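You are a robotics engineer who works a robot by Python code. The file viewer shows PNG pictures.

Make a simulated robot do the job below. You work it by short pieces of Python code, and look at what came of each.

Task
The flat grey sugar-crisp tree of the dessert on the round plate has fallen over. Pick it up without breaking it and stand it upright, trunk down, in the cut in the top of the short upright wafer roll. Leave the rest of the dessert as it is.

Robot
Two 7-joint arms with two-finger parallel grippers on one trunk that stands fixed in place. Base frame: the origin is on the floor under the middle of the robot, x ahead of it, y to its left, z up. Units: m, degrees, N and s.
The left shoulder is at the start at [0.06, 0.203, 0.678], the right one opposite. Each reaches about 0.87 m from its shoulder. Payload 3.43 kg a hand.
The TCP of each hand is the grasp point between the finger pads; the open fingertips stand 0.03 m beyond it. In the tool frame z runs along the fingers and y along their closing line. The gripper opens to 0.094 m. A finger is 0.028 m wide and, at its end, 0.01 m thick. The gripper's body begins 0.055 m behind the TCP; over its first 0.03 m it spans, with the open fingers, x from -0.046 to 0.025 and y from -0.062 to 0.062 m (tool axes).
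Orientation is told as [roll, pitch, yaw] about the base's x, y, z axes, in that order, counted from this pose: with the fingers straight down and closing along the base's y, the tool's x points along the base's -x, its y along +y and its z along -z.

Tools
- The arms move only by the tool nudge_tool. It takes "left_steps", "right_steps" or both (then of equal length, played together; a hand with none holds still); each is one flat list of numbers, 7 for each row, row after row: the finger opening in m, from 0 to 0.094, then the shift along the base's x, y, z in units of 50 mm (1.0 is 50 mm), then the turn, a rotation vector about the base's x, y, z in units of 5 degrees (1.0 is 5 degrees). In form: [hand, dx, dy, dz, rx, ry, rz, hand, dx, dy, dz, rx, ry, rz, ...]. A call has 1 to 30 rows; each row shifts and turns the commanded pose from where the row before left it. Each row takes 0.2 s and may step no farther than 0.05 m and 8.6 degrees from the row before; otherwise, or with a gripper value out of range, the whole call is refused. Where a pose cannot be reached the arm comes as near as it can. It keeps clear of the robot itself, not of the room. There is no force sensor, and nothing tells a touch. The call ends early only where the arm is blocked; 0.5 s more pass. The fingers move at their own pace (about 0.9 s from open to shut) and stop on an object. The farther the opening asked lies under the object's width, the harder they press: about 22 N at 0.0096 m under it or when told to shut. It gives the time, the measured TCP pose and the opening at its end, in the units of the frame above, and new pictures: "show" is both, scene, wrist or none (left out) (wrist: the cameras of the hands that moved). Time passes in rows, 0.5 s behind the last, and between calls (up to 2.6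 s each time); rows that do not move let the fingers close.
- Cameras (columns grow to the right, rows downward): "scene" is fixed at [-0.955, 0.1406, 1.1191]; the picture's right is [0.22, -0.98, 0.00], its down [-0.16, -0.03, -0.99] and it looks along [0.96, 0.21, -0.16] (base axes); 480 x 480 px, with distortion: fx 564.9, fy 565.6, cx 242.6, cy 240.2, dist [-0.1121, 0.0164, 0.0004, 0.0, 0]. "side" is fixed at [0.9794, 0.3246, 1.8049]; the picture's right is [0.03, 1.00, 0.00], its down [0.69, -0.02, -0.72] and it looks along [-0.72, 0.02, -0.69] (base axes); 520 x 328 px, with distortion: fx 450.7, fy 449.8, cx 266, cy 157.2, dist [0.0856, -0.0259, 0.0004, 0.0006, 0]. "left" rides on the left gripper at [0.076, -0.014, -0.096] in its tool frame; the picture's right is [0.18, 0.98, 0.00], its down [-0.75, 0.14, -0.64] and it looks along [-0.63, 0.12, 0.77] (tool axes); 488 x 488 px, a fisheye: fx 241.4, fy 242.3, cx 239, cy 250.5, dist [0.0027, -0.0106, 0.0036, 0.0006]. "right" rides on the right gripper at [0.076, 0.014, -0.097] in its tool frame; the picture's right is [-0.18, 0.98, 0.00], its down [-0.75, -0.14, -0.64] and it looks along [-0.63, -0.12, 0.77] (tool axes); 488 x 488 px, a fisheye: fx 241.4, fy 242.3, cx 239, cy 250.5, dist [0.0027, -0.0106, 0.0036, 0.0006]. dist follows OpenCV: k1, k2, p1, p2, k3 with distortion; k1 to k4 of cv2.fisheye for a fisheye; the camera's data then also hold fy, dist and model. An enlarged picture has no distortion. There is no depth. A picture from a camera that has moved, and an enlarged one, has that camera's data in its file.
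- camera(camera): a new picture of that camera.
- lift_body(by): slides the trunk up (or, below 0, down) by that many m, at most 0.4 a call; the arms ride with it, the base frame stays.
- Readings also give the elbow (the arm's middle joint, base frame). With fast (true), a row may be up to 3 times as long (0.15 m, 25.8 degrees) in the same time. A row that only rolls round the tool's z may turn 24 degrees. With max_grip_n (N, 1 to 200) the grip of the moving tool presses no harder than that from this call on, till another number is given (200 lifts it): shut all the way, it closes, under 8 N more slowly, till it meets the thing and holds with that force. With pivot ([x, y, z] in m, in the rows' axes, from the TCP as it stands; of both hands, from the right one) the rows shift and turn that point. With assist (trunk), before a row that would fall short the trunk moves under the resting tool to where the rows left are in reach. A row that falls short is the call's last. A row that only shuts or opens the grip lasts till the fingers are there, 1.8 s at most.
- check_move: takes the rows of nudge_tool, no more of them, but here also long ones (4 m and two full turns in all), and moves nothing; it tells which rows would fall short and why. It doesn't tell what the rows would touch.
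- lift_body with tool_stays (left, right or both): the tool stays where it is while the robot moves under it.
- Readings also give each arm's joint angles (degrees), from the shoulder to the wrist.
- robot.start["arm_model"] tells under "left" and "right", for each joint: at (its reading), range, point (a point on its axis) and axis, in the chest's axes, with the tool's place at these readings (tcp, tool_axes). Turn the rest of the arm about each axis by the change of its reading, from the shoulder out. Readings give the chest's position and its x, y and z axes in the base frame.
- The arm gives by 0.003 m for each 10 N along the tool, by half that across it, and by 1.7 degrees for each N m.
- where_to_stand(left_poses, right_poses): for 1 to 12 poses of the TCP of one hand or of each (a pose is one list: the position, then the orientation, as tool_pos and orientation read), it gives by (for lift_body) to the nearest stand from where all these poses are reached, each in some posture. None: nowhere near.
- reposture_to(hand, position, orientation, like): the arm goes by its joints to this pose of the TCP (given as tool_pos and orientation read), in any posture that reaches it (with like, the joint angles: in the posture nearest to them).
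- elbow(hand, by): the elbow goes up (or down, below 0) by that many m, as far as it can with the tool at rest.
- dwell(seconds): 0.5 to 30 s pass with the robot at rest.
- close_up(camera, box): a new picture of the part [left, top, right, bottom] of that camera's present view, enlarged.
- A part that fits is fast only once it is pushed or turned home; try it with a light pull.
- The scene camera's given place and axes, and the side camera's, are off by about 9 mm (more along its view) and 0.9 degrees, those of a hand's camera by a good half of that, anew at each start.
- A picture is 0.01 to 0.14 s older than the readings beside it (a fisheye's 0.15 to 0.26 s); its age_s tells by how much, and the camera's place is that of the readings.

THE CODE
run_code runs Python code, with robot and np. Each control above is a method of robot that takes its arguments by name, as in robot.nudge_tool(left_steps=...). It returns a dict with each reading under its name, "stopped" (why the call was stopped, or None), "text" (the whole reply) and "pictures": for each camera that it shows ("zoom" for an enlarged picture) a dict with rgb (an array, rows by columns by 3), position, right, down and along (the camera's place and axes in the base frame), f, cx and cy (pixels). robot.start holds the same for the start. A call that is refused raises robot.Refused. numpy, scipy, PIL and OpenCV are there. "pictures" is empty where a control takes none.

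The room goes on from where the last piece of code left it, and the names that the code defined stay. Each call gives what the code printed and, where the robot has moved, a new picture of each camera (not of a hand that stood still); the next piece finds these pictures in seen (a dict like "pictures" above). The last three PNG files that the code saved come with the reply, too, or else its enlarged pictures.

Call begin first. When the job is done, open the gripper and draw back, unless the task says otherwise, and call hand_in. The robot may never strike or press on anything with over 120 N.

Request:
begin()

```text
The code runs in /workdir/runs/start0.
time_s: 0.0
left_tool_pos: [0.0667, 0.4895, 0.9641]
left_orientation: [-0.1, 0.1, 0.0]
left_opening: 0.0941
left_joint angles: [83.0, -25.7, -1.1, 74.7, -2.7, 111.0, -85.4]
left_elbow: [0.0462, 0.2083, 1.0219]
right_tool_pos: [0.3092, 0.0443, 0.9653]
right_orientation: [-0.1, 0.0, 0.0]
right_opening: 0.094
right_joint angles: [-72.9, 23.0, -23.8, 61.3, -4.1, 112.9, 48.5]
right_elbow: [0.1239, -0.1632, 1.015]
trunk travel left (down, up): [-0.233, 0.017]
chest position: [0.0006, 0.0008, 0.6772]
chest axes: [[1.0, -0.0002, -0.0009], [0.0002, 1.0, -0.0011], [0.0009, 0.0011, 1.0]]
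at 0 s; pictures: scene, right, left, side
```

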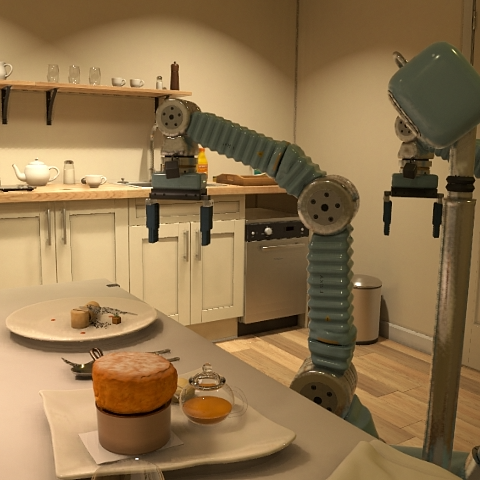

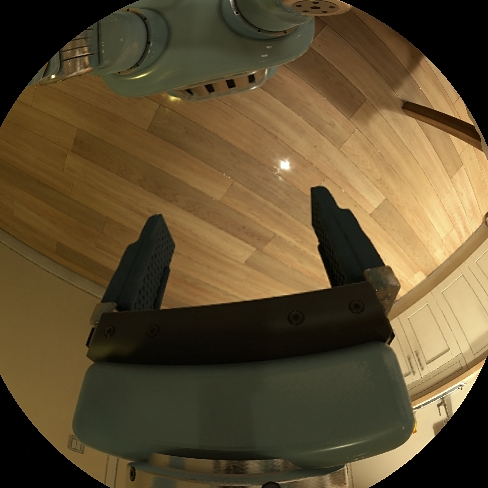

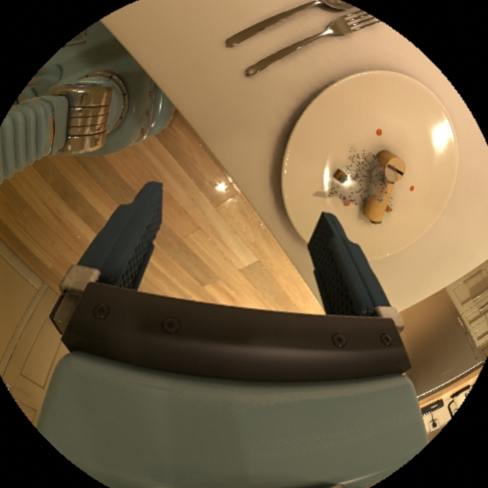

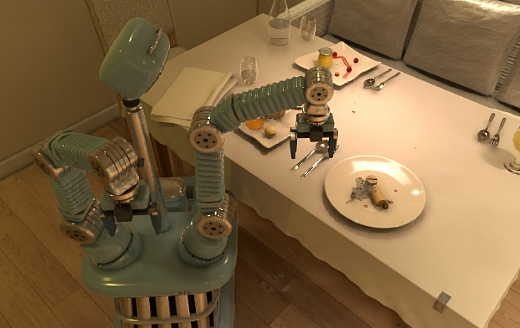

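```python
from PIL import Image
import cv2
print({k:v for k,v in robot.start.items() if k not in ('pictures','text')})
for c in robot.start['pictures']:
    p=robot.start['pictures'][c]
    print(c,{k:(v if k!='rgb' else v.shape) for k,v in p.items()})
a=robot.close_up(camera='left',box=[310,125,430,245])
b=robot.close_up(camera='side',box=[335,155,415,235])
c=robot.close_up(camera='scene',box=[55,275,145,365])
for r in (a,b,c): print({k:(v if k!='rgb' else v.shape) for k,v in r['pictures']['zoom'].items()})
```

```text
{'stopped': None, 'time_s': 0.0, 'left_tool_pos': [0.0667, 0.4895, 0.9641], 'left_orientation': [-0.1, 0.1, 0.0], 'left_opening': 0.0941, 'left_joint angles': [83.0, -25.7, -1.1, 74.7, -2.7, 111.0, -85.4], 'left_elbow': [0.0462, 0.2083, 1.0219], 'right_tool_pos': [0.3092, 0.0443, 0.9653], 'right_orientation': [-0.1, 0.0, 0.0], 'right_opening': 0.094, 'right_joint angles': [-72.9, 23.0, -23.8, 61.3, -4.1, 112.9, 48.5], 'right_elbow': [0.1239, -0.1632, 1.015], 'trunk travel left (down, up)': [-0.233, 0.017], 'chest position': [0.0006, 0.0008, 0.6772], 'chest axes': [[1.0, -0.0002, -0.0009], [0.0002, 1.0, -0.0011], [0.0009, 0.0011, 1.0]], 'arm_model': {'left': {'at': [82.99, -25.66, -1.08, 74.7, -2.68, 110.98, -85.44], 'range': [[-129.0, 129.0], [-84.0, 118.0], [-147.0, 147.0], [2.0, 147.0], [-164.0, 164.0], [-115.0, 115.0], [-172.0, 172.0]], 'point': [[0.0595, 0.1467, -0.1508], [0.0594, 0.2021, 0.0013], [0.0539, 0.1922, 0.1037], [0.0443, 0.2054, 0.3461], [0.049, 0.2868, 0.4166], [0.0649, 0.4872, 0.4939], [0.065, 0.4873, 0.4239]], 'axis': [[-0.0008, 0.3419, 0.9398], [-0.9925, 0.1148, -0.0426], [0.0537, 0.0957, -0.994], [-0.9944, 0.096, -0.0445], [-0.0738, -0.9304, -0.3591], [-0.9969, 0.0794, -0.0008], [-0.0009, -0.0011, 1.0]], 'slides': [False, False, False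, False, False, False, False], 'tcp': [0.0651, 0.4874, 0.2889], 'tool_axes': [[-1.0, 0.0, -0.0009], [0.0, 1.0, 0.0011], [0.0009, 0.0011, -1.0]]}, 'right': {'at': [-72.91, 23.02, -23.8, 61.29, -4.09, 112.85, 48.49], 'range': [[-129.0, 129.0], [-84.0, 118.0], [-147.0, 147.0], [2.0, 147.0], [-164.0, 164.0], [-115.0, 115.0], [-172.0, 172.0]], 'point': [[0.0595, -0.1479, -0.1511], [0.0594, -0.2036, 0.0009], [0.0712, -0.2, 0.1031], [0.1217, -0.1637, 0.338], [0.1761, -0.1062, 0.4111], [0.3075, 0.0424, 0.495], [0.3076, 0.0425, 0.425]], 'axis': [[0.0008, 0.3439, -0.939], [-0.956, 0.2759, 0.1002], [0.114, 0.0344, 0.9929], [-0.7655, 0.6401, 0.0657], [0.6103, 0.6897, 0.3898], [-0.749, 0.6626, 0.0001], [0.0009, 0.0012, -1.0]], 'slides': [False, False, False, False, False, False, False], 'tcp': [0.3077, 0.0426, 0.29], 'tool_axes': [[-1.0, -0.0002, -0.0009], [-0.0002, 1.0, 0.0012], [0.0009, 0.0012, -1.0]]}}}
scene {'position': array([-0.955 ,  0.1406,  1.1191]), 'right': array([ 0.2154, -0.9765,  0.    ]), 'down': array([-0.1556, -0.0343, -0.9872]), 'along': array([ 0.9641,  0.2126, -0.1593]), 'f': 564.9, 'cx': 242.6, 'cy': 240.2, 'fy': 565.6, 'dist': array([-0.1121,  0.0164,  0.0004,  0.    ,  0.    ]), 'model': 'radial', 'age_s': 0.12, 'rgb': (480, 480, 3)}
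right {'position': array([0.2323, 0.0586, 1.0635]), 'right': array([ 1.848e-01,  9.828e-01, -7.000e-04]), 'down': array([ 0.7538, -0.1413,  0.6416]), 'along': array([ 0.6305, -0.1191, -0.767 ]), 'f': 241.4, 'cx': 239.0, 'cy': 250.5, 'fy': 242.3, 'dist': array([ 0.0027, -0.0106,  0.0036,  0.0006]), 'model': 'fisheye', 'age_s': 0.2, 'rgb': (488, 488, 3)}
left {'position': array([-0.01  ,  0.4756,  1.0587]), 'right': array([-1.844e-01,  9.828e-01,  4.000e-04]), 'down': array([0.7552, 0.1414, 0.6399]), 'along': array([ 0.6289,  0.1184, -0.7684]), 'f': 241.4, 'cx': 239.0, 'cy': 250.5, 'fy': 242.3, 'dist': array([ 0.0027, -0.0106,  0.0036,  0.0006]), 'model': 'fisheye', 'age_s': 0.204, 'rgb': (488, 488, 3)}
side {'position': array([0.9794, 0.3246, 1.8049]), 'right': array([0.0316, 0.9995, 0.    ]), 'down': array([ 0.6939, -0.022 , -0.7198]), 'along': array([-0.7194,  0.0228, -0.6942]), 'f': 450.7, 'cx': 266.0, 'cy': 157.2, 'fy': 449.8, 'dist': array([ 0.0856, -0.0259,  0.0004,  0.0006,  0.    ]), 'model': 'radial', 'age_s': 0.109, 'rgb': (328, 520, 3)}
{'position': array([-0.01  ,  0.4756,  1.0587]), 'right': array([-1.844e-01,  9.828e-01,  4.000e-04]), 'down': array([0.7552, 0.1414, 0.6399]), 'along': array([ 0.6289,  0.1184, -0.7684]), 'f': 564.6, 'cx': -171.1, 'cy': 466.1, 'age_s': 0.204, 'rgb': (488, 488, 3)}
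{'position': array([0.9794, 0.3246, 1.8049]), 'right': array([0.0316, 0.9995, 0.    ]), 'down': array([ 0.6939, -0.022 , -0.7198]), 'along': array([-0.7194,  0.0228, -0.6942]), 'f': 1849.6, 'cx': -183.9, 'cy': 8.8, 'age_s': 0.109, 'rgb': (327, 520, 3)}
{'position': array([-0.955 ,  0.1406,  1.1191]), 'right': array([ 0.2154, -0.9765,  0.    ]), 'down': array([-0.1556, -0.0343, -0.9872]), 'along': array([ 0.9641,  0.2126, -0.1593]), 'f': 2914.4, 'cx': 985.3, 'cy': -177.4, 'age_s': 0.12, 'rgb': (480, 480, 3)}
at 0 s; pictures: 002_zoom.png, 003_zoom.png, 004_zoom.png
```

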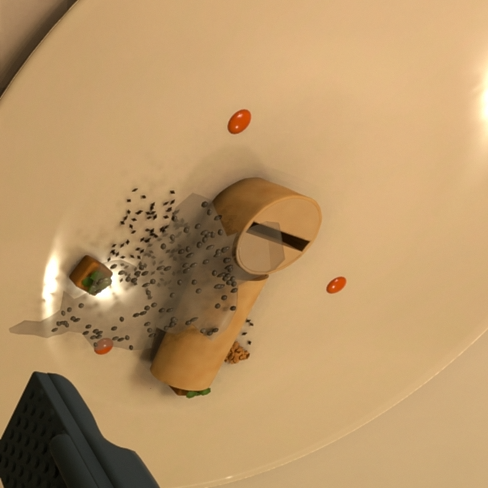

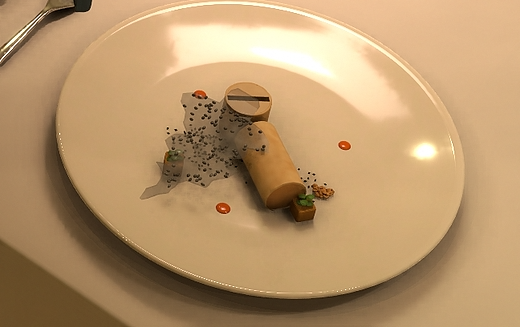

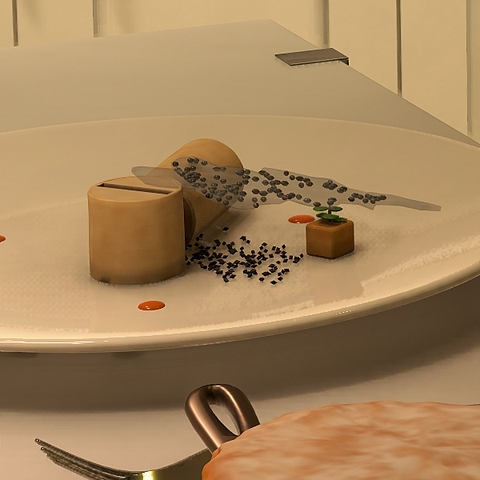

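```python
def ray(p,u,v):
    f=p['f']; fy=p.get('fy',f)
    if 'model' in p:
        K=np.array([[f,0,p['cx']],[0,fy,p['cy']],[0,0,1.]])
        pt=np.array([[[u,v]]],float)
        if p['model']=='fisheye':
            x,y=cv2.fisheye.undistortPoints(pt,K,np.array(p['dist'],float)).ravel()
        else:
            x,y=cv2.undistortPoints(pt,K,np.array(p['dist'],float)).ravel()
    else:
        x=(u-p['cx'])/f; y=(v-p['cy'])/fy
    d=x*np.array(p['right'])+y*np.array(p['down'])+np.array(p['along'])
    return np.array(p['position'],float), d/np.linalg.norm(d)
def tri(obs):
    A=np.zeros((3,3));b=np.zeros(3);rs=[ray(*o) for o in obs]
    for o,d in rs:
        M=np.eye(3)-np.outer(d,d);A+=M;b+=M@o
    X=np.linalg.solve(A,b)
    return X,[float(np.linalg.norm(np.cross(X-o,d))) for o,d in rs]
def proj(p,X):
    X=np.atleast_2d(np.array(X,float))-np.array(p['position'])
    c=np.stack([X@np.array(p['right']),X@np.array(p['down']),X@np.array(p['along'])],1)
    f=p['f'];fy=p.get('fy',f)
    K=np.array([[f,0,p['cx']],[0,fy,p['cy']],[0,0,1.]])
    if 'model' not in p: return np.stack([f*c[:,0]/c[:,2]+p['cx'],fy*c[:,1]/c[:,2]+p['cy']],1)
    if p['model']=='fisheye':
        return cv2.fisheye.projectPoints(c[None],np.zeros(3),np.zeros(3),K,np.array(p['dist'],float))[0][0]
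    return cv2.projectPoints(c,np.zeros(3),np.zeros(3),K,np.array(p['dist'],float))[0][:,0]
def hit(p,u,v,z):
    o,d=ray(p,u,v); return o+d*(z-o[2])/d[2]
np.set_printoptions(precision=4,suppress=True,linewidth=150)
A,B,C=[r['pictures']['zoom'] for r in (a,b,c)]
print('tip',tri([(A,10,330),(B,137,197),(C,441,208)]))
print('slotc',tri([(A,279,236),(B,249,97),(C,135,187)]))
print('drop1',tri([(A,239,121),(B,199,94),(C,151,305)]))
print('drop2',tri([(A,103,346),(B,223,208),(C,301,219)]))
print('cube',tri([(A,93,280),(B,174,156),(C,329,212)]))
```

```text
tip (array([0.1099, 0.5949, 0.7747]), [0.003620586226863156, 0.010021269454481814, 0.006461550771620154])
slotc (array([0.0344, 0.6869, 0.7986]), [0.001776607876029041, 0.009229917245844177, 0.0074559748816065])
drop1 (array([-0.0013,  0.6618,  0.765 ]), [0.0023106280174917566, 0.010347174224537823, 0.008068523341742963])
drop2 (array([0.1136, 0.6575, 0.7645]), [0.001937801684986885, 0.009021323478608912, 0.007111084242454444])
cube (array([0.0749, 0.6259, 0.7799]), [0.0016221859359019828, 0.009253064133239338, 0.008057299875663119])
at 0 s; pictures: none, as the robot has not moved
```

```python
from scipy.spatial.transform import Rotation as Rot
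import pickle
R0=np.diag([-1.,1,-1])
def o2R(o): return Rot.from_euler('xyz',o,degrees=True).as_matrix()@R0
def R2o(R): return Rot.from_matrix(R@R0.T).as_euler('xyz',degrees=True)
S={'last':robot.start,'open':0.094}
def pose(r=None):
    r=r or S['last']
    return np.array(r['left_tool_pos']),o2R(r['left_orientation'])
def rows_to(p,R,p0,Rs,op,step=0.02,astep=5):
    dp=np.array(p)-p0; rv=Rot.from_matrix(R@Rs.T).as_rotvec(degrees=True)
    n=int(max(1,np.ceil(np.linalg.norm(dp)/step),np.ceil(np.linalg.norm(rv)/astep)))
    return [[op,*(dp/n/0.05),*(rv/n/5)] for _ in range(n)]
def run(rows,show='none',**kw):
    for i in range(0,len(rows),30):
        r=robot.nudge_tool(left_steps=[float(x) for row in rows[i:i+30] for x in row],**({} if show=='none' else {'show':show}),**kw)
        S['last']=r
        if r['stopped']: print('STOPPED',r['stopped']); break
    return r
def stat(r=None):
    r=r or S['last']
    print('t',r['time_s'],'pos',r['left_tool_pos'],'ori',r['left_orientation'],'open',r['left_opening'],'q',r['left_joint angles'],'elb',r['left_elbow'],'chest',r.get('chest position'))
def goto(p,R=None,op=None,step=0.02,astep=5,**kw):
    p0,Rs=pose()
    if R is None: R=Rs
    if op is not None: S['open']=op
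    r=run(rows_to(p,R,p0,Rs,S['open'],step,astep),**kw); stat(r); return r
V={}
def snap(name,X,half=50,cam='left'):
    full=robot.camera(camera=cam)['pictures'][cam]
    u,v=proj(full,X)[0]
    H,W=full['rgb'].shape[:2]
    u=min(max(u,half),W-half);v=min(max(v,half),H-half)
    box=[int(round(u-half)),int(round(v-half)),int(round(u+half)),int(round(v+half))]
    z=robot.close_up(camera=cam,box=box)['pictures']['zoom']
    V[name]=dict(z=z,full=full,pose=pose(),box=box)
    return z
def save(name,img,scale=2):
    im=Image.fromarray(np.asarray(img).astype(np.uint8))
    im.resize((int(im.width*scale),int(im.height*scale)),Image.LANCZOS).save(name+'.png')
r=goto([0.10,0.66,0.92],o2R([0,0,0]))
print(r['text'])
z=snap('v1',[0.07,0.65,0.785],55); save('v1',z['rgb'])
```

```text
t 3.0 pos [0.1011, 0.6589, 0.921] ori [-0.1, 0.2, 0.0] open 0.0941 q [79.7, 4.9, -2.5, 42.6, -2.7, 112.6, -83.6] elb [0.0711, 0.3774, 0.9752] chest [0.0007, 0.0012, 0.6772]
time_s: 3.0
left_tool_pos: [0.1011, 0.6589, 0.921]
left_orientation: [-0.1, 0.2, 0.0]
left_opening: 0.0941
left_joint angles: [79.7, 4.9, -2.5, 42.6, -2.7, 112.6, -83.6]
left_elbow: [0.0711, 0.3774, 0.9752]
right_tool_pos: [0.3094, 0.0442, 0.965]
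right_orientation: [-0.1, 0.1, 0.0]
right_opening: 0.094
right_joint angles: [-72.9, 22.9, -23.8, 61.5, -4.1, 112.8, 48.4]
right_elbow: [0.1223, -0.162, 1.0161]
left joints allow a turn about the tool's z of: [90.0, -250.0]
trunk travel left (down, up): [-0.233, 0.017]
chest position: [0.0007, 0.0012, 0.6772]
chest axes: [[1.0, 0.0, -0.001], [0.0, 1.0, -0.0018], [0.001, 0.0018, 1.0]]
at 3 s; pictures: scene, left, side, v1.png
```

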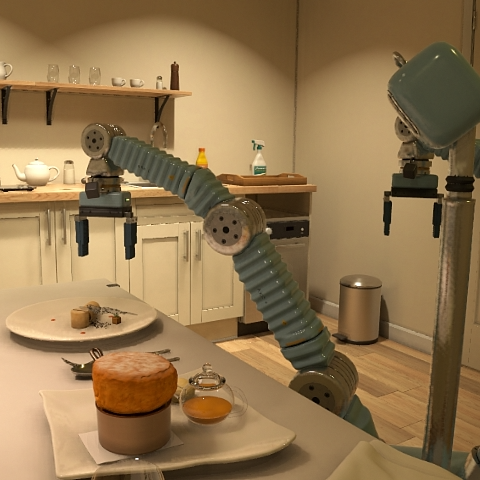

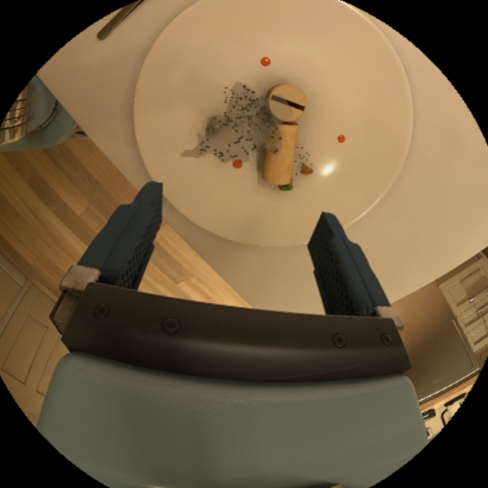

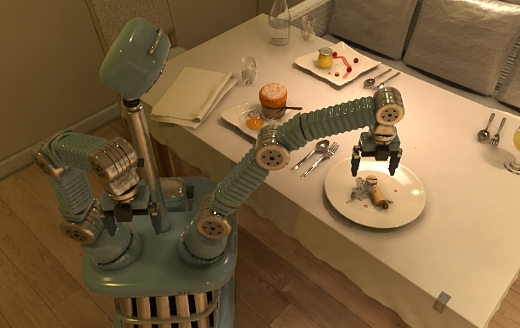

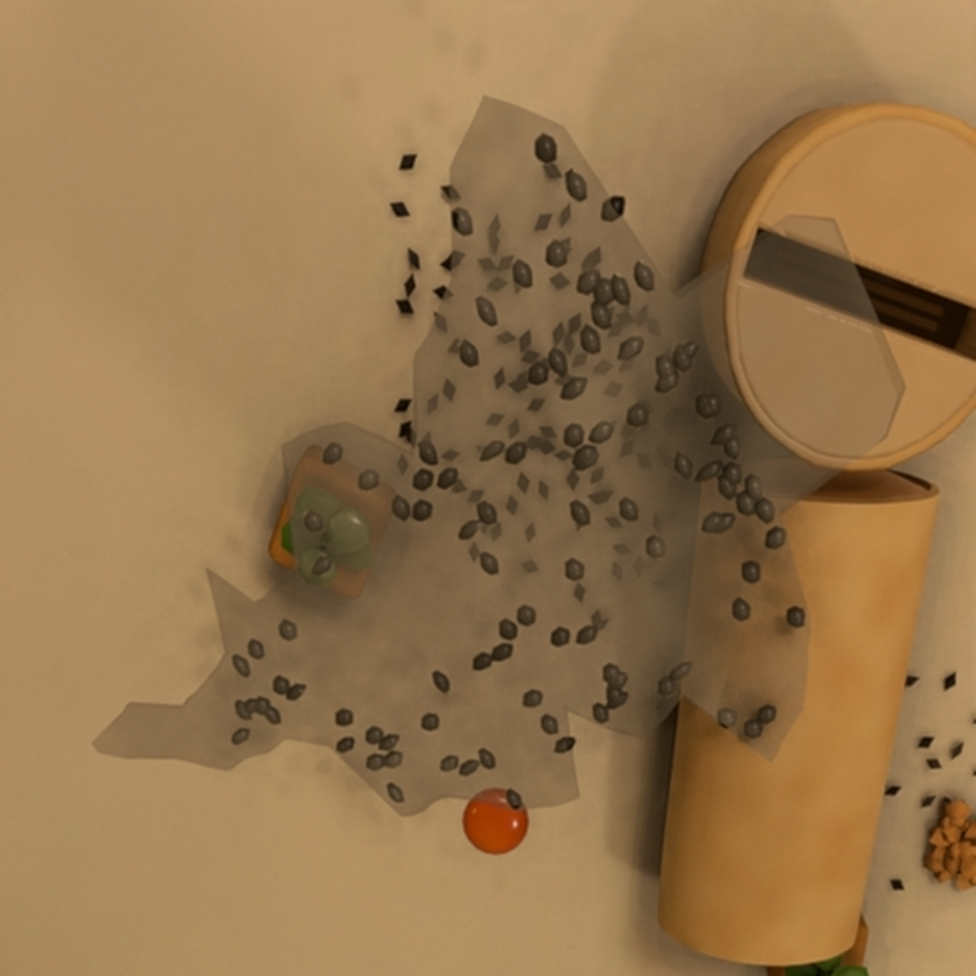

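```python
X0=[0.065,0.66,0.785]
z=snap('a',X0,75); save('va',z['rgb'])
goto([0.11,0.58,0.90],o2R([0,0,0])); z=snap('b',X0,75); save('vb',z['rgb'])
goto([0.11,0.76,0.90],o2R([0,0,0])); z=snap('c',X0,75); save('vc',z['rgb'])
```

```text
t 4.5 pos [0.1083, 0.5795, 0.8998] ori [0.0, -0.3, 0.0] open 0.0941 q [80.7, -13.9, 2.2, 74.4, -3.1, 99.7, -79.6] elb [0.0535, 0.2766, 1.016] chest [0.0007, 0.001, 0.6776]
t 6.4 pos [0.1108, 0.7009, 0.9009] ori [0.4, -0.1, 0.0] open 0.0941 q [80.7, 15.2, -1.0, 29.3, -2.7, 115.2, -83.3] elb [0.0783, 0.4291, 0.9381] chest [0.0016, 0.0008, 0.6778]
at 6 s; pictures: scene, left, side, va.png, vb.png, vc.png
```

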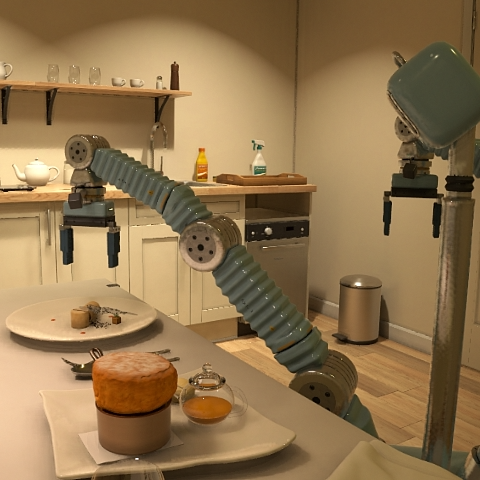

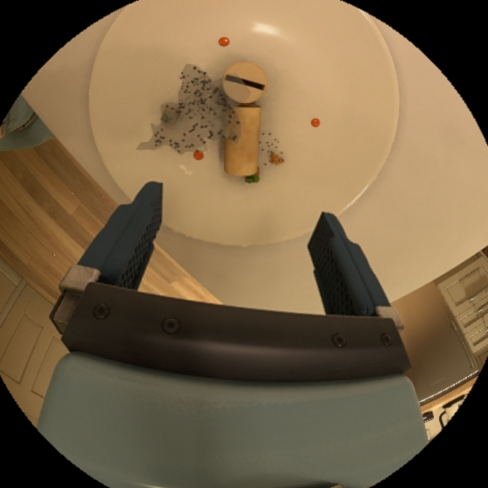

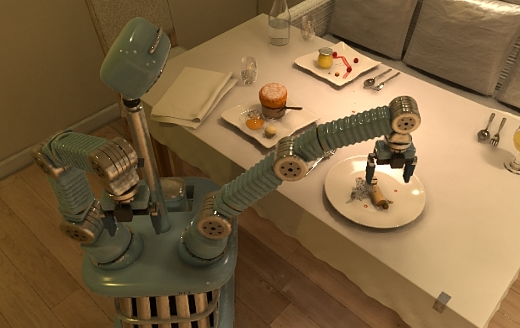

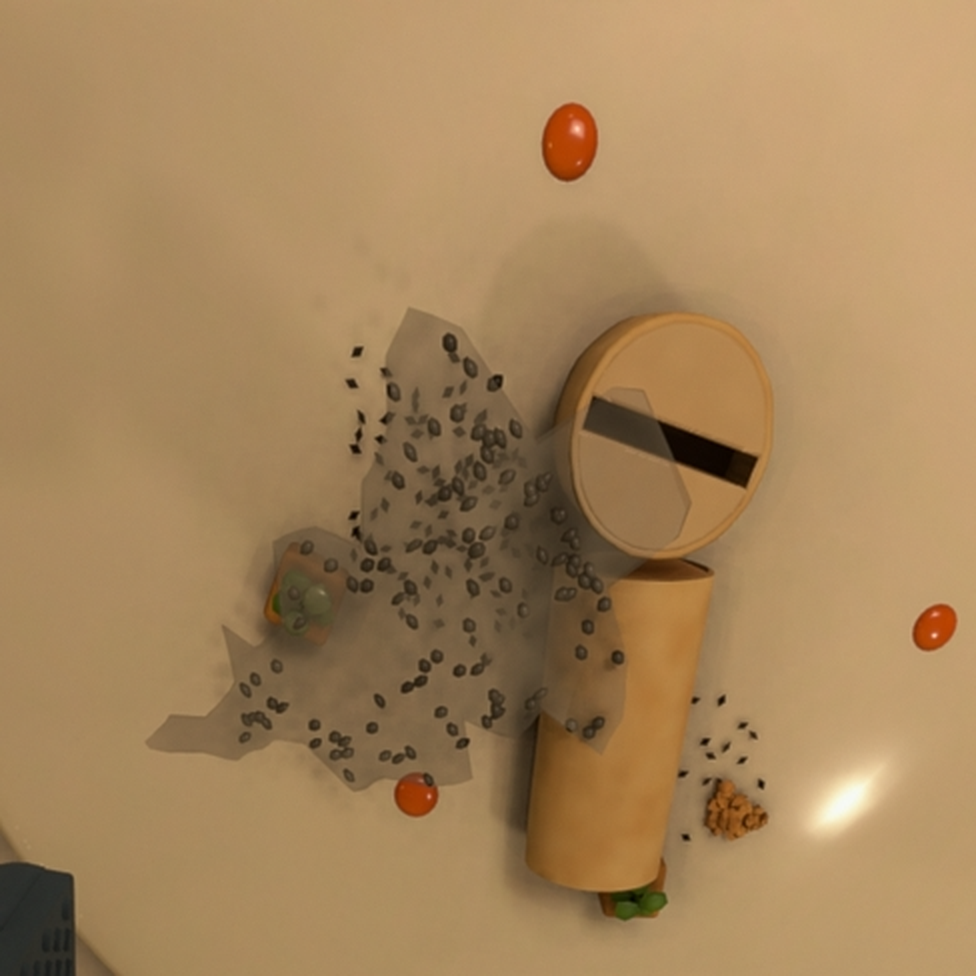

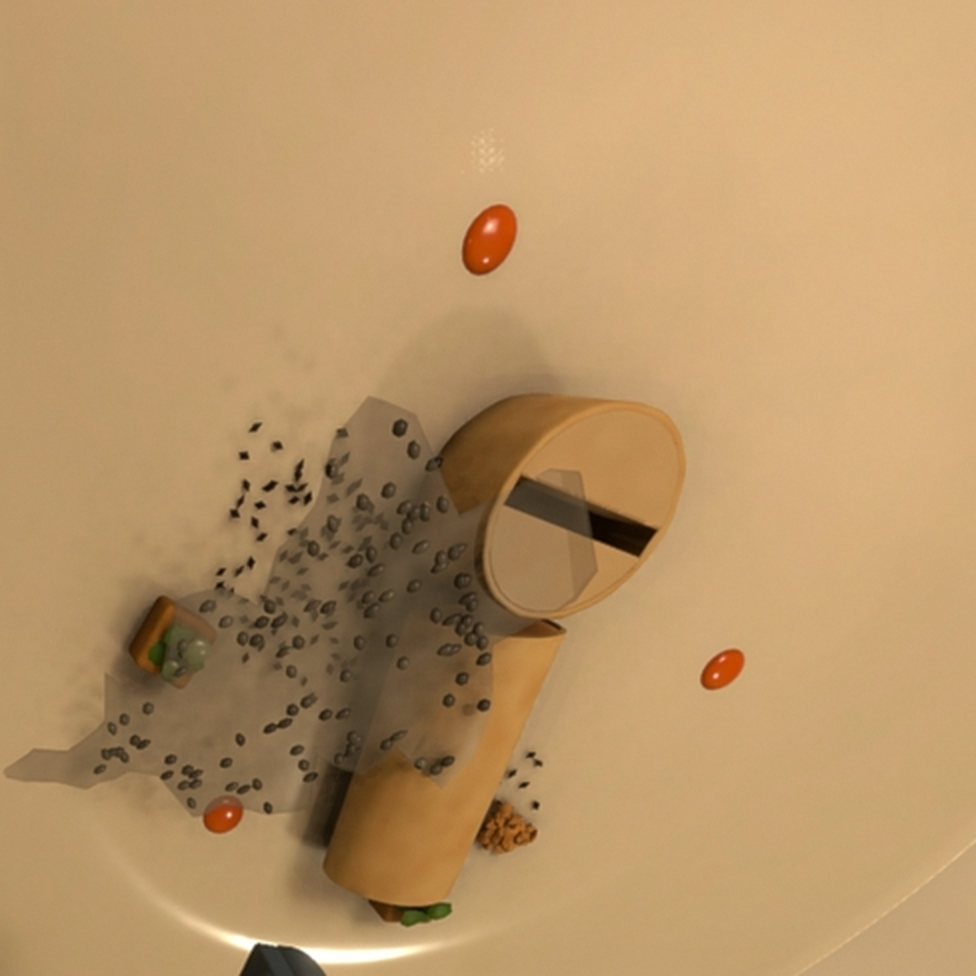

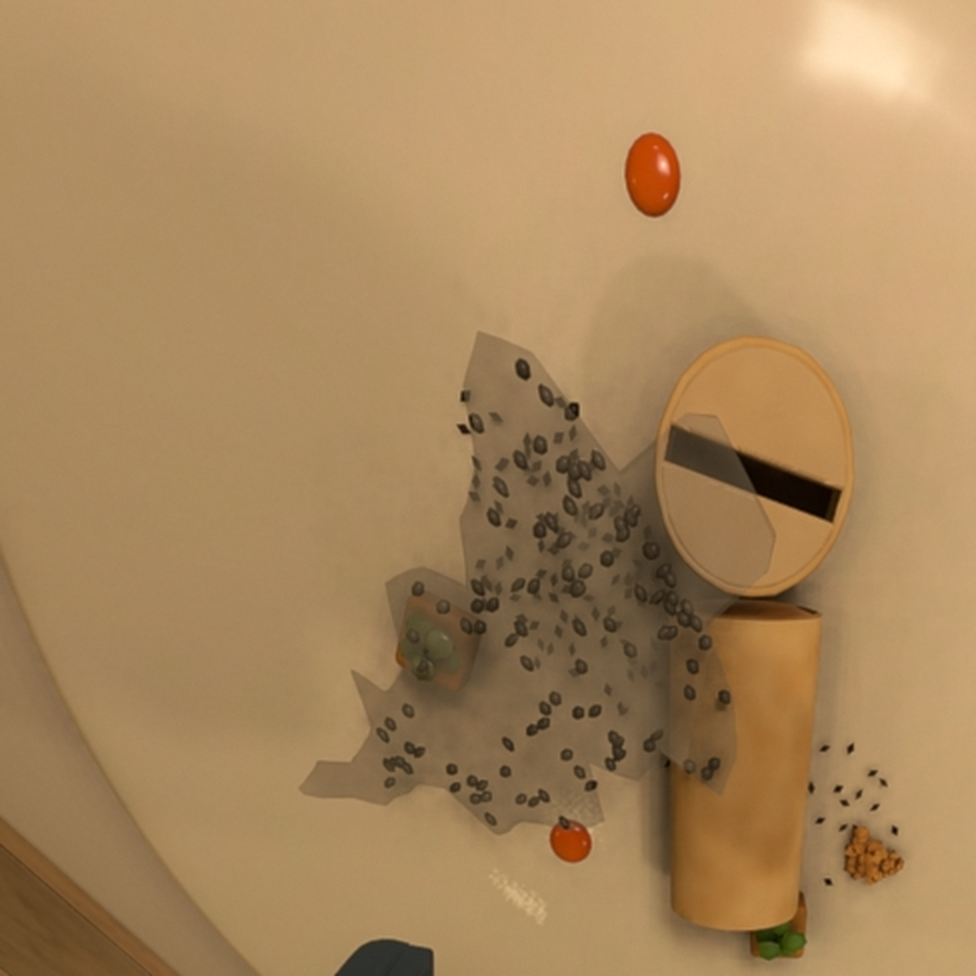

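```python
goto([0.07,0.62,0.90],o2R([0,0,65]),astep=7); z=snap('d',X0,75); save('vd',z['rgb'])
goto([0.05,0.66,0.89],o2R([0,0,131]),astep=7); z=snap('e',X0,75); save('ve',z['rgb'])
goto([0.10,0.60,0.88],o2R([0,0,131]),astep=7); z=snap('f',X0,75); save('vf',z['rgb'])
```

```text
t 8.8 pos [0.0689, 0.6214, 0.8988] ori [0.2, 0.2, 64.8] open 0.0941 q [80.4, -6.8, -6.2, 64.6, -2.1, 102.0, -22.6] elb [0.0548, 0.3192, 1.0058] chest [0.0015, 0.0005, 0.6778]
t 11.2 pos [0.0484, 0.6599, 0.8893] ori [0.1, -0.1, 131.2] open 0.0941 q [83.0, 1.0, -9.6, 55.1, 1.0, 103.7, 39.0] elb [0.0594, 0.3606, 0.9878] chest [0.0015, 0.0006, 0.6778]
t 12.4 pos [0.1018, 0.5998, 0.8809] ori [-0.3, -0.2, 131.0] open 0.0941 q [77.0, -11.6, -2.3, 74.7, -4.0, 96.6, 50.6] elb [0.0515, 0.2926, 1.0097] chest [0.0016, 0.0003, 0.6778]
at 12 s; pictures: scene, left, side, vd.png, ve.png, vf.png
```

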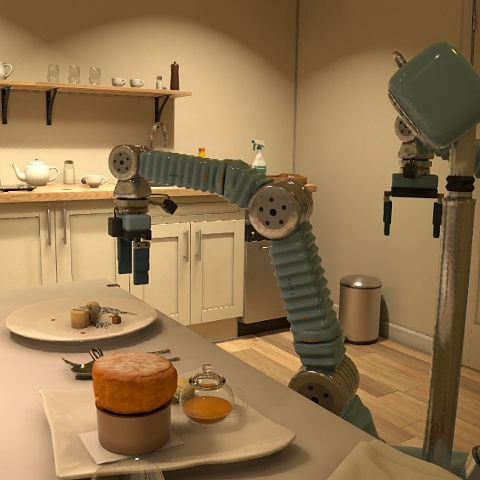

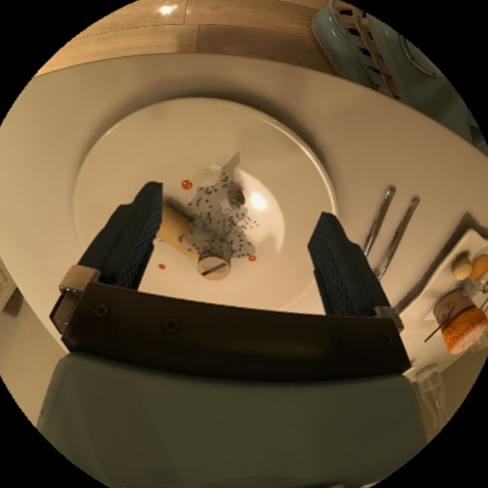

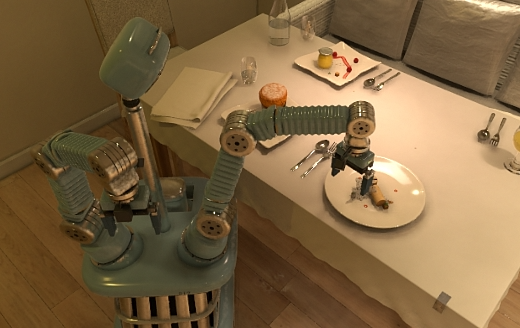

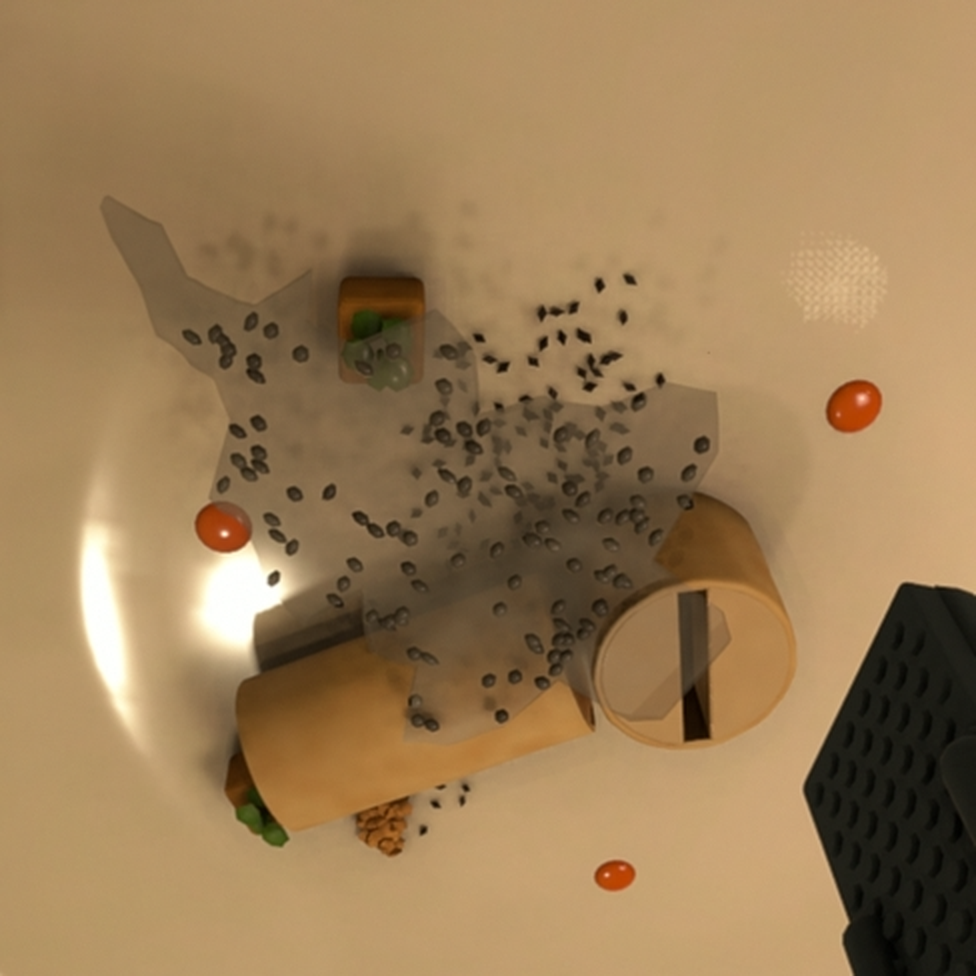

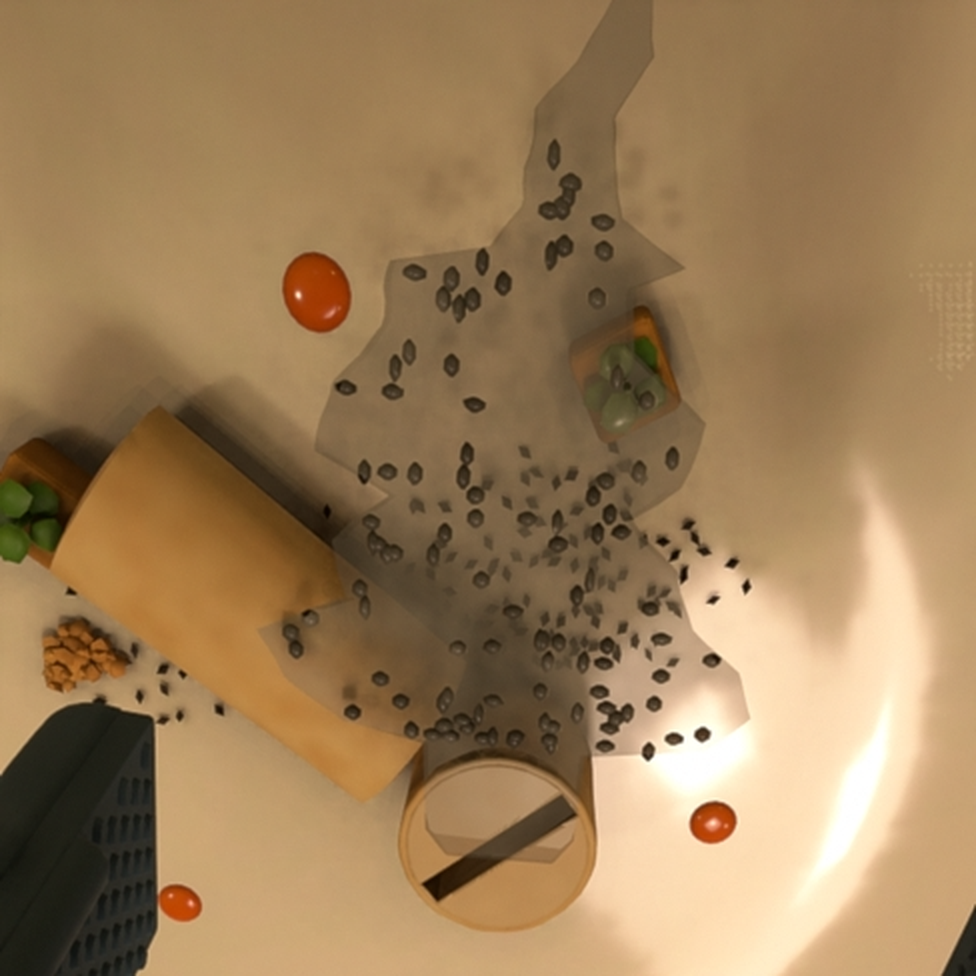

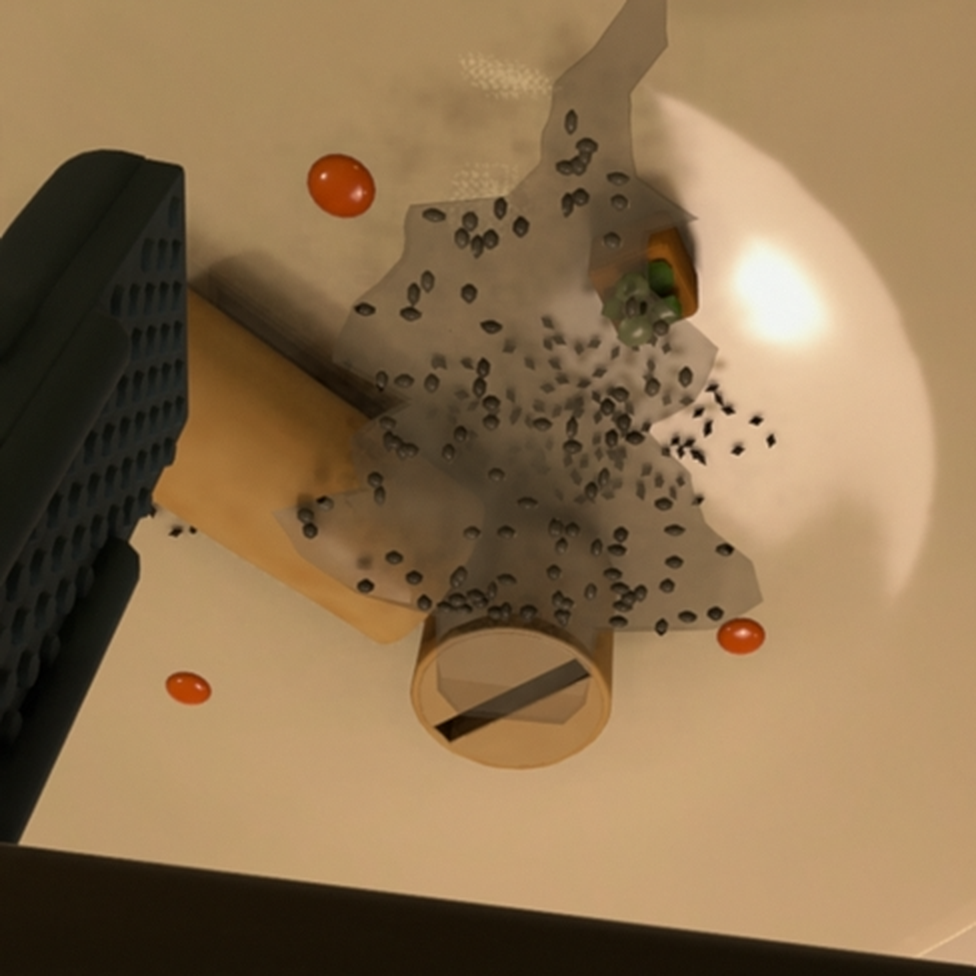

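```python
from scipy.optimize import least_squares
obs={
'tip':dict(a=(146,742),b=(4,772),c=(299,790),d=(107,195)),
'P1':dict(a=(408,308),b=(369,397),c=(478,331),d=(717,393),e=(749,718),f=(762,600)),
'P2':dict(a=(222,625),b=(106,674),c=(351,670),d=(313,269),e=(685,268),f=(698,218)),
'P3':dict(a=(603,753),b=(442,787),c=(723,795),d=(405,739),e=(258,630),f=(274,512)),
'P4':dict(a=(471,778),c=(604,820),e=(315,448),f=(334,359)),
'P5':dict(a=(357,790),b=(195,815),c=(497,834),d=(209,497),e=(390,261),f=(410,206)),
'P6':dict(a=(273,543),c=(386,582),d=(436,309),e=(705,425),f=(718,352)),
'S1':dict(a=(593,396),b=(521,476),c=(671,425),d=(708,589),e=(574,817),f=(590,675)),
'S2':dict(a=(583,426),b=(504,503),c=(665,459),d=(678,592),e=(561,795),f=(577,659)),
'S3':dict(a=(757,458),b=(659,530),c=(840,489),d=(711,738),e=(437,902),f=(450,742)),
'S4':dict(a=(748,488),b=(642,557),c=(834,522),d=(683,741),e=(423,884),f=(434,727)),
'D1':dict(a=(570,141),b=(489,239),c=(653,174),d=(854,405),e=(713,822),f=(741,636)),
'D2':dict(a=(416,794),b=(223,815),c=(570,841),d=(223,527),e=(317,292),f=(341,185)),
'D3':dict(a=(934,627),b=(722,669),d=(615,875),e=(180,902),f=(188,688)),
'T1':dict(a=(644,391),b=(580,471),c=(715,415),d=(731,639),e=(556,863),f=(565,724)),
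'T2':dict(a=(692,502),b=(597,569),c=(775,536),d=(663,717),e=(447,857),f=(456,711)),
's1':dict(a=(450,343),b=(400,428),c=(523,369),d=(702,444),e=(702,734),f=(715,613)),
's2':dict(a=(618,657),b=(484,705),c=(724,697),d=(502,716),e=(352,712),f=(366,586)),
's3':dict(a=(277,666),b=(148,708),c=(408,711),d=(301,354),e=(597,297),f=(612,239)),
's4':dict(a=(379,701),b=(240,740),c=(508,744),d=(329,492),e=(474,404),f=(491,326)),
'leaf':dict(a=(306,600),b=(180,652),c=(427,645),d=(378,352),e=(622,385),f=(640,303)),
}
def corr(p,cal,dv=None):
    # cal: rotation (cam axes, rad) + shift (cam axes)
    M=np.stack([p['right'],p['down'],p['along']],1).astype(float)
    U,_,Vt=np.linalg.svd(M);M=U@Vt
    q=dict(p);pos=np.array(p['position'])+M@cal[3:6];M2=M@Rot.from_rotvec(cal[:3]).as_matrix()
    if dv is not None:
        pos=pos+dv[3:];M2=Rot.from_rotvec(dv[:3]).as_matrix()@M2
    q.update(position=pos,right=M2[:,0],down=M2[:,1],along=M2[:,2]);return q
zz=lambda uv:((uv[0]+.5)/2-.5,(uv[1]+.5)/2-.5)
def BA(obs,sp=0.0003,sr=0.001):
    names=list(obs);views=sorted({v for n in names for v in obs[n]})
    X=np.array([tri([(V[v]['z'],*zz(uv)) for v,uv in obs[n].items()])[0] for n in names])
    def res(x):
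        cal=x[:6];dv=x[6:6+6*len(views)].reshape(-1,6);P=x[6+6*len(views):].reshape(-1,3)
        r=[cal[:3]/0.009,cal[3:]/0.005,(dv[:,:3]/sr).ravel(),(dv[:,3:]/sp).ravel()]
        for j,v in enumerate(views):
            cam=corr(V[v]['z'],cal,dv[j]);idx=[i for i,n in enumerate(names) if v in obs[n]]
            r.append(((proj(cam,P[idx])-np.array([zz(obs[names[i]][v]) for i in idx]))/0.6).ravel())
        return np.concatenate(r)
    s=least_squares(res,np.r_[np.zeros(6+6*len(views)),X.ravel()],loss='soft_l1',x_scale=0.001)
    x=s.x;cov=np.linalg.inv(s.jac.T@s.jac)
    print('rms',np.sqrt(np.mean(s.fun**2)),'cal',np.degrees(x[:3]),x[3:6]*1000,'sd',np.degrees(np.sqrt(np.diag(cov))[:3]),np.sqrt(np.diag(cov))[3:6]*1000)
    dv=x[6:6+6*len(views)].reshape(-1,6)
    for v,d in zip(views,dv): print(v,np.degrees(d[:3]),d[3:]*1000)
    return x[:6],dict(zip(views,dv)),dict(zip(names,x[6+6*len(views):].reshape(-1,3)))
cal,DV,P=BA(obs)
for n in P: print(n,P[n])
```

```text
rms 2.508355381049716 cal [ 0.7236  0.2895 -0.3627] [-0.6637  2.6043  1.0449] sd [0.1196 0.2164 0.2561] [1.2023 3.5894 4.2006]
a [ 0.0602 -0.0373  0.0279] [ 0.2451  2.6382 -0.4722]
b [-0.0318  0.038  -0.0041] [-0.478  -2.0493  0.644 ]
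c [ 0.0183 -0.0068  0.0346] [-0.0041  0.1989  0.1239]
d [-0.0778 -0.0169 -0.0421] [ 0.4605 -0.216  -0.2762]
e [-0.0295 -0.0023 -1.8922] [ 0.1193 -1.2182  0.1371]
f [0.0622 0.0209 0.0756] [-1.464   5.6558 -0.0557]
tip [0.1103 0.5968 0.7659]
P1 [0.0231 0.6428 0.7878]
P2 [0.0808 0.6134 0.7734]
P3 [0.087  0.6971 0.786 ]
P4 [0.0994 0.6713 0.78  ]
P5 [0.1092 0.6463 0.774 ]
P6 [0.0629 0.6229 0.7784]
S1 [0.0286 0.6767 0.7893]
S2 [0.0332 0.6762 0.7891]
S3 [0.0314 0.7083 0.7895]
S4 [0.036  0.7084 0.789 ]
D1 [-0.0054  0.6664  0.7547]
D2 [0.1139 0.6612 0.7545]
D3 [0.0543 0.7694 0.7545]
T1 [0.0261 0.6841 0.7949]
T2 [0.0397 0.6979 0.7943]
s1 [0.0263 0.6506 0.7885]
s2 [0.0678 0.6938 0.7894]
s3 [0.0864 0.6256 0.7741]
s4 [0.088  0.6485 0.7782]
leaf [0.0739 0.6298 0.7707]
at 12 s; pictures: none, as the robot has not moved
```

```python
_snap=snap
def snap(name,X,half=50,cam='left',wait=1.0):
    if wait: S['last']=robot.dwell(seconds=wait)
    return _snap(name,X,half,cam)
poses={'f':([0.10,0.60,0.88],131),'e':([0.05,0.66,0.89],131),'d':([0.07,0.62,0.90],65),'b':([0.11,0.58,0.90],0),'a':([0.10,0.66,0.92],0),'c':([0.11,0.695,0.90],0)}
for k,(p,y) in poses.items():
    goto(p,o2R([0,0,y]),astep=7); snap(k+'2',X0,75); stat()
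obs2={n:{} for n in obs}
for k in poses:
    g0=cv2.cvtColor(V[k]['z']['rgb'],cv2.COLOR_RGB2GRAY);g1=cv2.cvtColor(V[k+'2']['z']['rgb'],cv2.COLOR_RGB2GRAY)
    ns=[n for n in obs if k in obs[n]]
    p0=np.array([zz(obs[n][k]) for n in ns],np.float32)
    g=(p0+proj(V[k+'2']['z'],[P[n] for n in ns])-proj(corr(V[k]['z'],np.zeros(6),DV[k]),[P[n] for n in ns])).astype(np.float32)
    p1,st,err=cv2.calcOpticalFlowPyrLK(g0,g1,p0,g.copy(),winSize=(21,21),maxLevel=1,flags=cv2.OPTFLOW_USE_INITIAL_FLOW)
    print(k,np.round(np.linalg.norm(p1-g,axis=1),1))
    for n,q,s in zip(ns,p1,st):
        if s: obs2[n][k+'2']=tuple((q+.5)*2-.5)
cal,DV2,P=BA(obs2)
for n in P: print(n,P[n])
```

```text
t 13.1 pos [0.0988, 0.5994, 0.8797] ori [0.0, 0.3, 131.1] open 0.0941 q [77.2, -11.3, -2.7, 74.6, -3.7, 97.0, 50.0] elb [0.0521, 0.2897, 1.0136] chest [0.0015, 0.0004, 0.6778]
t 14.1 pos [0.0989, 0.5993, 0.8798] ori [0.0, 0.3, 131.1] open 0.0941 q [77.2, -11.3, -2.7, 74.6, -3.7, 97.0, 50.1] elb [0.0521, 0.2897, 1.0136] chest [0.0015, 0.0004, 0.6778]
t 15.5 pos [0.0512, 0.6609, 0.8889] ori [-0.1, 0.0, 131.1] open 0.0941 q [81.1, 0.9, -11.3, 55.4, 1.2, 103.5, 39.2] elb [0.0588, 0.36, 0.9844] chest [0.0015, 0.0005, 0.6778]
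t 16.5 pos [0.0514, 0.6601, 0.888] ori [-0.1, 0.0, 131.1] open 0.0941 q [81.1, 1.0, -11.3, 55.2, 1.2, 103.6, 39.2] elb [0.0585, 0.3608, 0.9883] chest [0.0015, 0.0006, 0.6778]
t 18.9 pos [0.0683, 0.6215, 0.9024] ori [0.2, 0.1, 64.9] open 0.0941 q [74.3, -6.8, -10.9, 63.8, -3.2, 102.6, -21.7] elb [0.0541, 0.3175, 1.003] chest [0.0015, 0.0005, 0.6778]
t 19.9 pos [0.0684, 0.6216, 0.9023] ori [0.2, 0.1, 65.0] open 0.0941 q [74.3, -6.7, -10.9, 63.8, -3.2, 102.6, -21.5] elb [0.0513, 0.3196, 1.0017] chest [0.0015, 0.0005, 0.6778]
t 22.3 pos [0.1119, 0.5793, 0.8996] ori [0.0, 0.0, 0.0] open 0.0941 q [64.6, -13.8, -7.3, 73.8, -7.9, 100.6, -74.8] elb [0.0364, 0.2813, 1.0112] chest [0.0018, 0.0017, 0.6774]
t 23.3 pos [0.1117, 0.5794, 0.8997] ori [0.1, -0.1, 0.2] open 0.0941 q [64.6, -13.8, -7.3, 73.8, -7.9, 100.6, -74.7] elb [0.0359, 0.2831, 1.0115] chest [0.0018, 0.0017, 0.6774]
t 24.8 pos [0.0997, 0.6583, 0.918] ori [-0.1, 0.0, -0.5] open 0.0941 q [68.6, 4.6, -16.2, 44.1, -0.6, 111.6, -85.2] elb [0.0739, 0.3743, 0.9748] chest [0.0018, 0.0019, 0.6774]
t 25.8 pos [0.0999, 0.6583, 0.9178] ori [-0.1, 0.1, -0.4] open 0.0941 q [68.5, 4.5, -16.1, 44.2, -0.7, 111.5, -85.1] elb [0.0739, 0.3743, 0.9748] chest [0.0019, 0.0019, 0.6774]
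t 26.9 pos [0.1088, 0.6946, 0.9026] ori [-0.1, -0.2, 0.2] open 0.0941 q [72.5, 14.3, -17.3, 31.0, 4.5, 115.2, -85.7] elb [0.0822, 0.4221, 0.9442] chest [0.0019, 0.002, 0.6774]
t 27.9 pos [0.1089, 0.6946, 0.9026] ori [-0.1, -0.2, 0.2] open 0.0941 q [72.5, 14.2, -17.3, 31.0, 4.5, 115.1, -85.7] elb [0.0822, 0.4221, 0.9442] chest [0.0019, 0.0021, 0.6774]
f [11.5 15.9 15.4 15.9 16.8 12.7 12.8 13.1 12.8 13.1 10.8 15.1 11.6 12.2 13.5 13.  14.3 21.1 15.6 14.6]
e [13.8 16.1 13.2 14.5 15.5 15.1 12.1 12.3 11.8 11.7 10.7 13.6  9.5 12.8 12.   6.8 13.1 15.6 12.8 15.1]
d [3.8 2.4 3.5 0.8 2.1 2.6 1.4 1.4 0.8 0.7 1.8 1.8 0.5 1.3 0.9 1.9 0.8 2.3 1.9 2.1]
b [27.1  3.2  4.5  5.3  4.6  4.7  5.1  4.9  5.1  5.   3.8  4.   3.9  5.8  4.8  4.8  5.   3.9  4.2]
a [4.8 4.8 4.8 3.5 4.6 3.9 4.1 4.8 5.1 5.  5.2 4.9 3.5 4.4 4.7 4.8 4.7 4.2 3.9 3.8 3.8]
c [7.3 9.4 8.1 6.3 9.2 6.2 8.4 9.2 9.1 9.2 8.9 9.4 5.8 9.1 8.6 9.1 7.6 6.9 6.8 6.7]
rms 4.16145214054787 cal [ 0.5106  0.0966 -0.5198] [-1.1496  0.722   0.4167] sd [0.1243 0.1686 0.1955] [0.4992 3.2622 3.8759]
a2 [-0.0191 -0.0388  0.048 ] [ 0.2364 -0.1907 -0.5454]
b2 [-0.0193  0.0408 -0.0631] [-0.0432 -0.0854 -0.2147]
c2 [ 0.0199 -0.0166  0.007 ] [0.0509 0.3494 0.1772]
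d2 [ 0.0053  0.1187 -0.0537] [-0.8545 -0.186   1.1091]
e2 [-0.0086 -0.0318  0.0365] [ 0.1387 -0.1181 -0.2948]
f2 [0.0341 0.0002 0.0118] [-0.0362  0.8642  0.2822]
tip [0.1088 0.5948 0.773 ]
P1 [0.0237 0.64   0.7921]
P2 [0.0801 0.6108 0.7794]
P3 [0.0861 0.6932 0.7907]
P4 [0.0984 0.6674 0.7863]
P5 [0.1078 0.643  0.7803]
P6 [0.0627 0.6203 0.7837]
S1 [0.0291 0.673  0.7945]
S2 [0.0337 0.6724 0.7944]
S3 [0.0319 0.7036 0.795 ]
S4 [0.0365 0.7036 0.7946]
D1 [-0.0037  0.6628  0.7613]
D2 [0.1125 0.6577 0.761 ]
D3 [0.0544 0.7625 0.7618]
T1 [0.0266 0.6803 0.7997]
T2 [0.04   0.6936 0.7996]
s1 [0.0269 0.6476 0.7935]
s2 [0.0673 0.6896 0.7947]
s3 [0.0856 0.623  0.7797]
s4 [0.0872 0.6454 0.7837]
leaf [0.0733 0.6273 0.7764]
at 28 s; pictures: scene, left, side, 043_zoom.png, 047_zoom.png, 051_zoom.png
```

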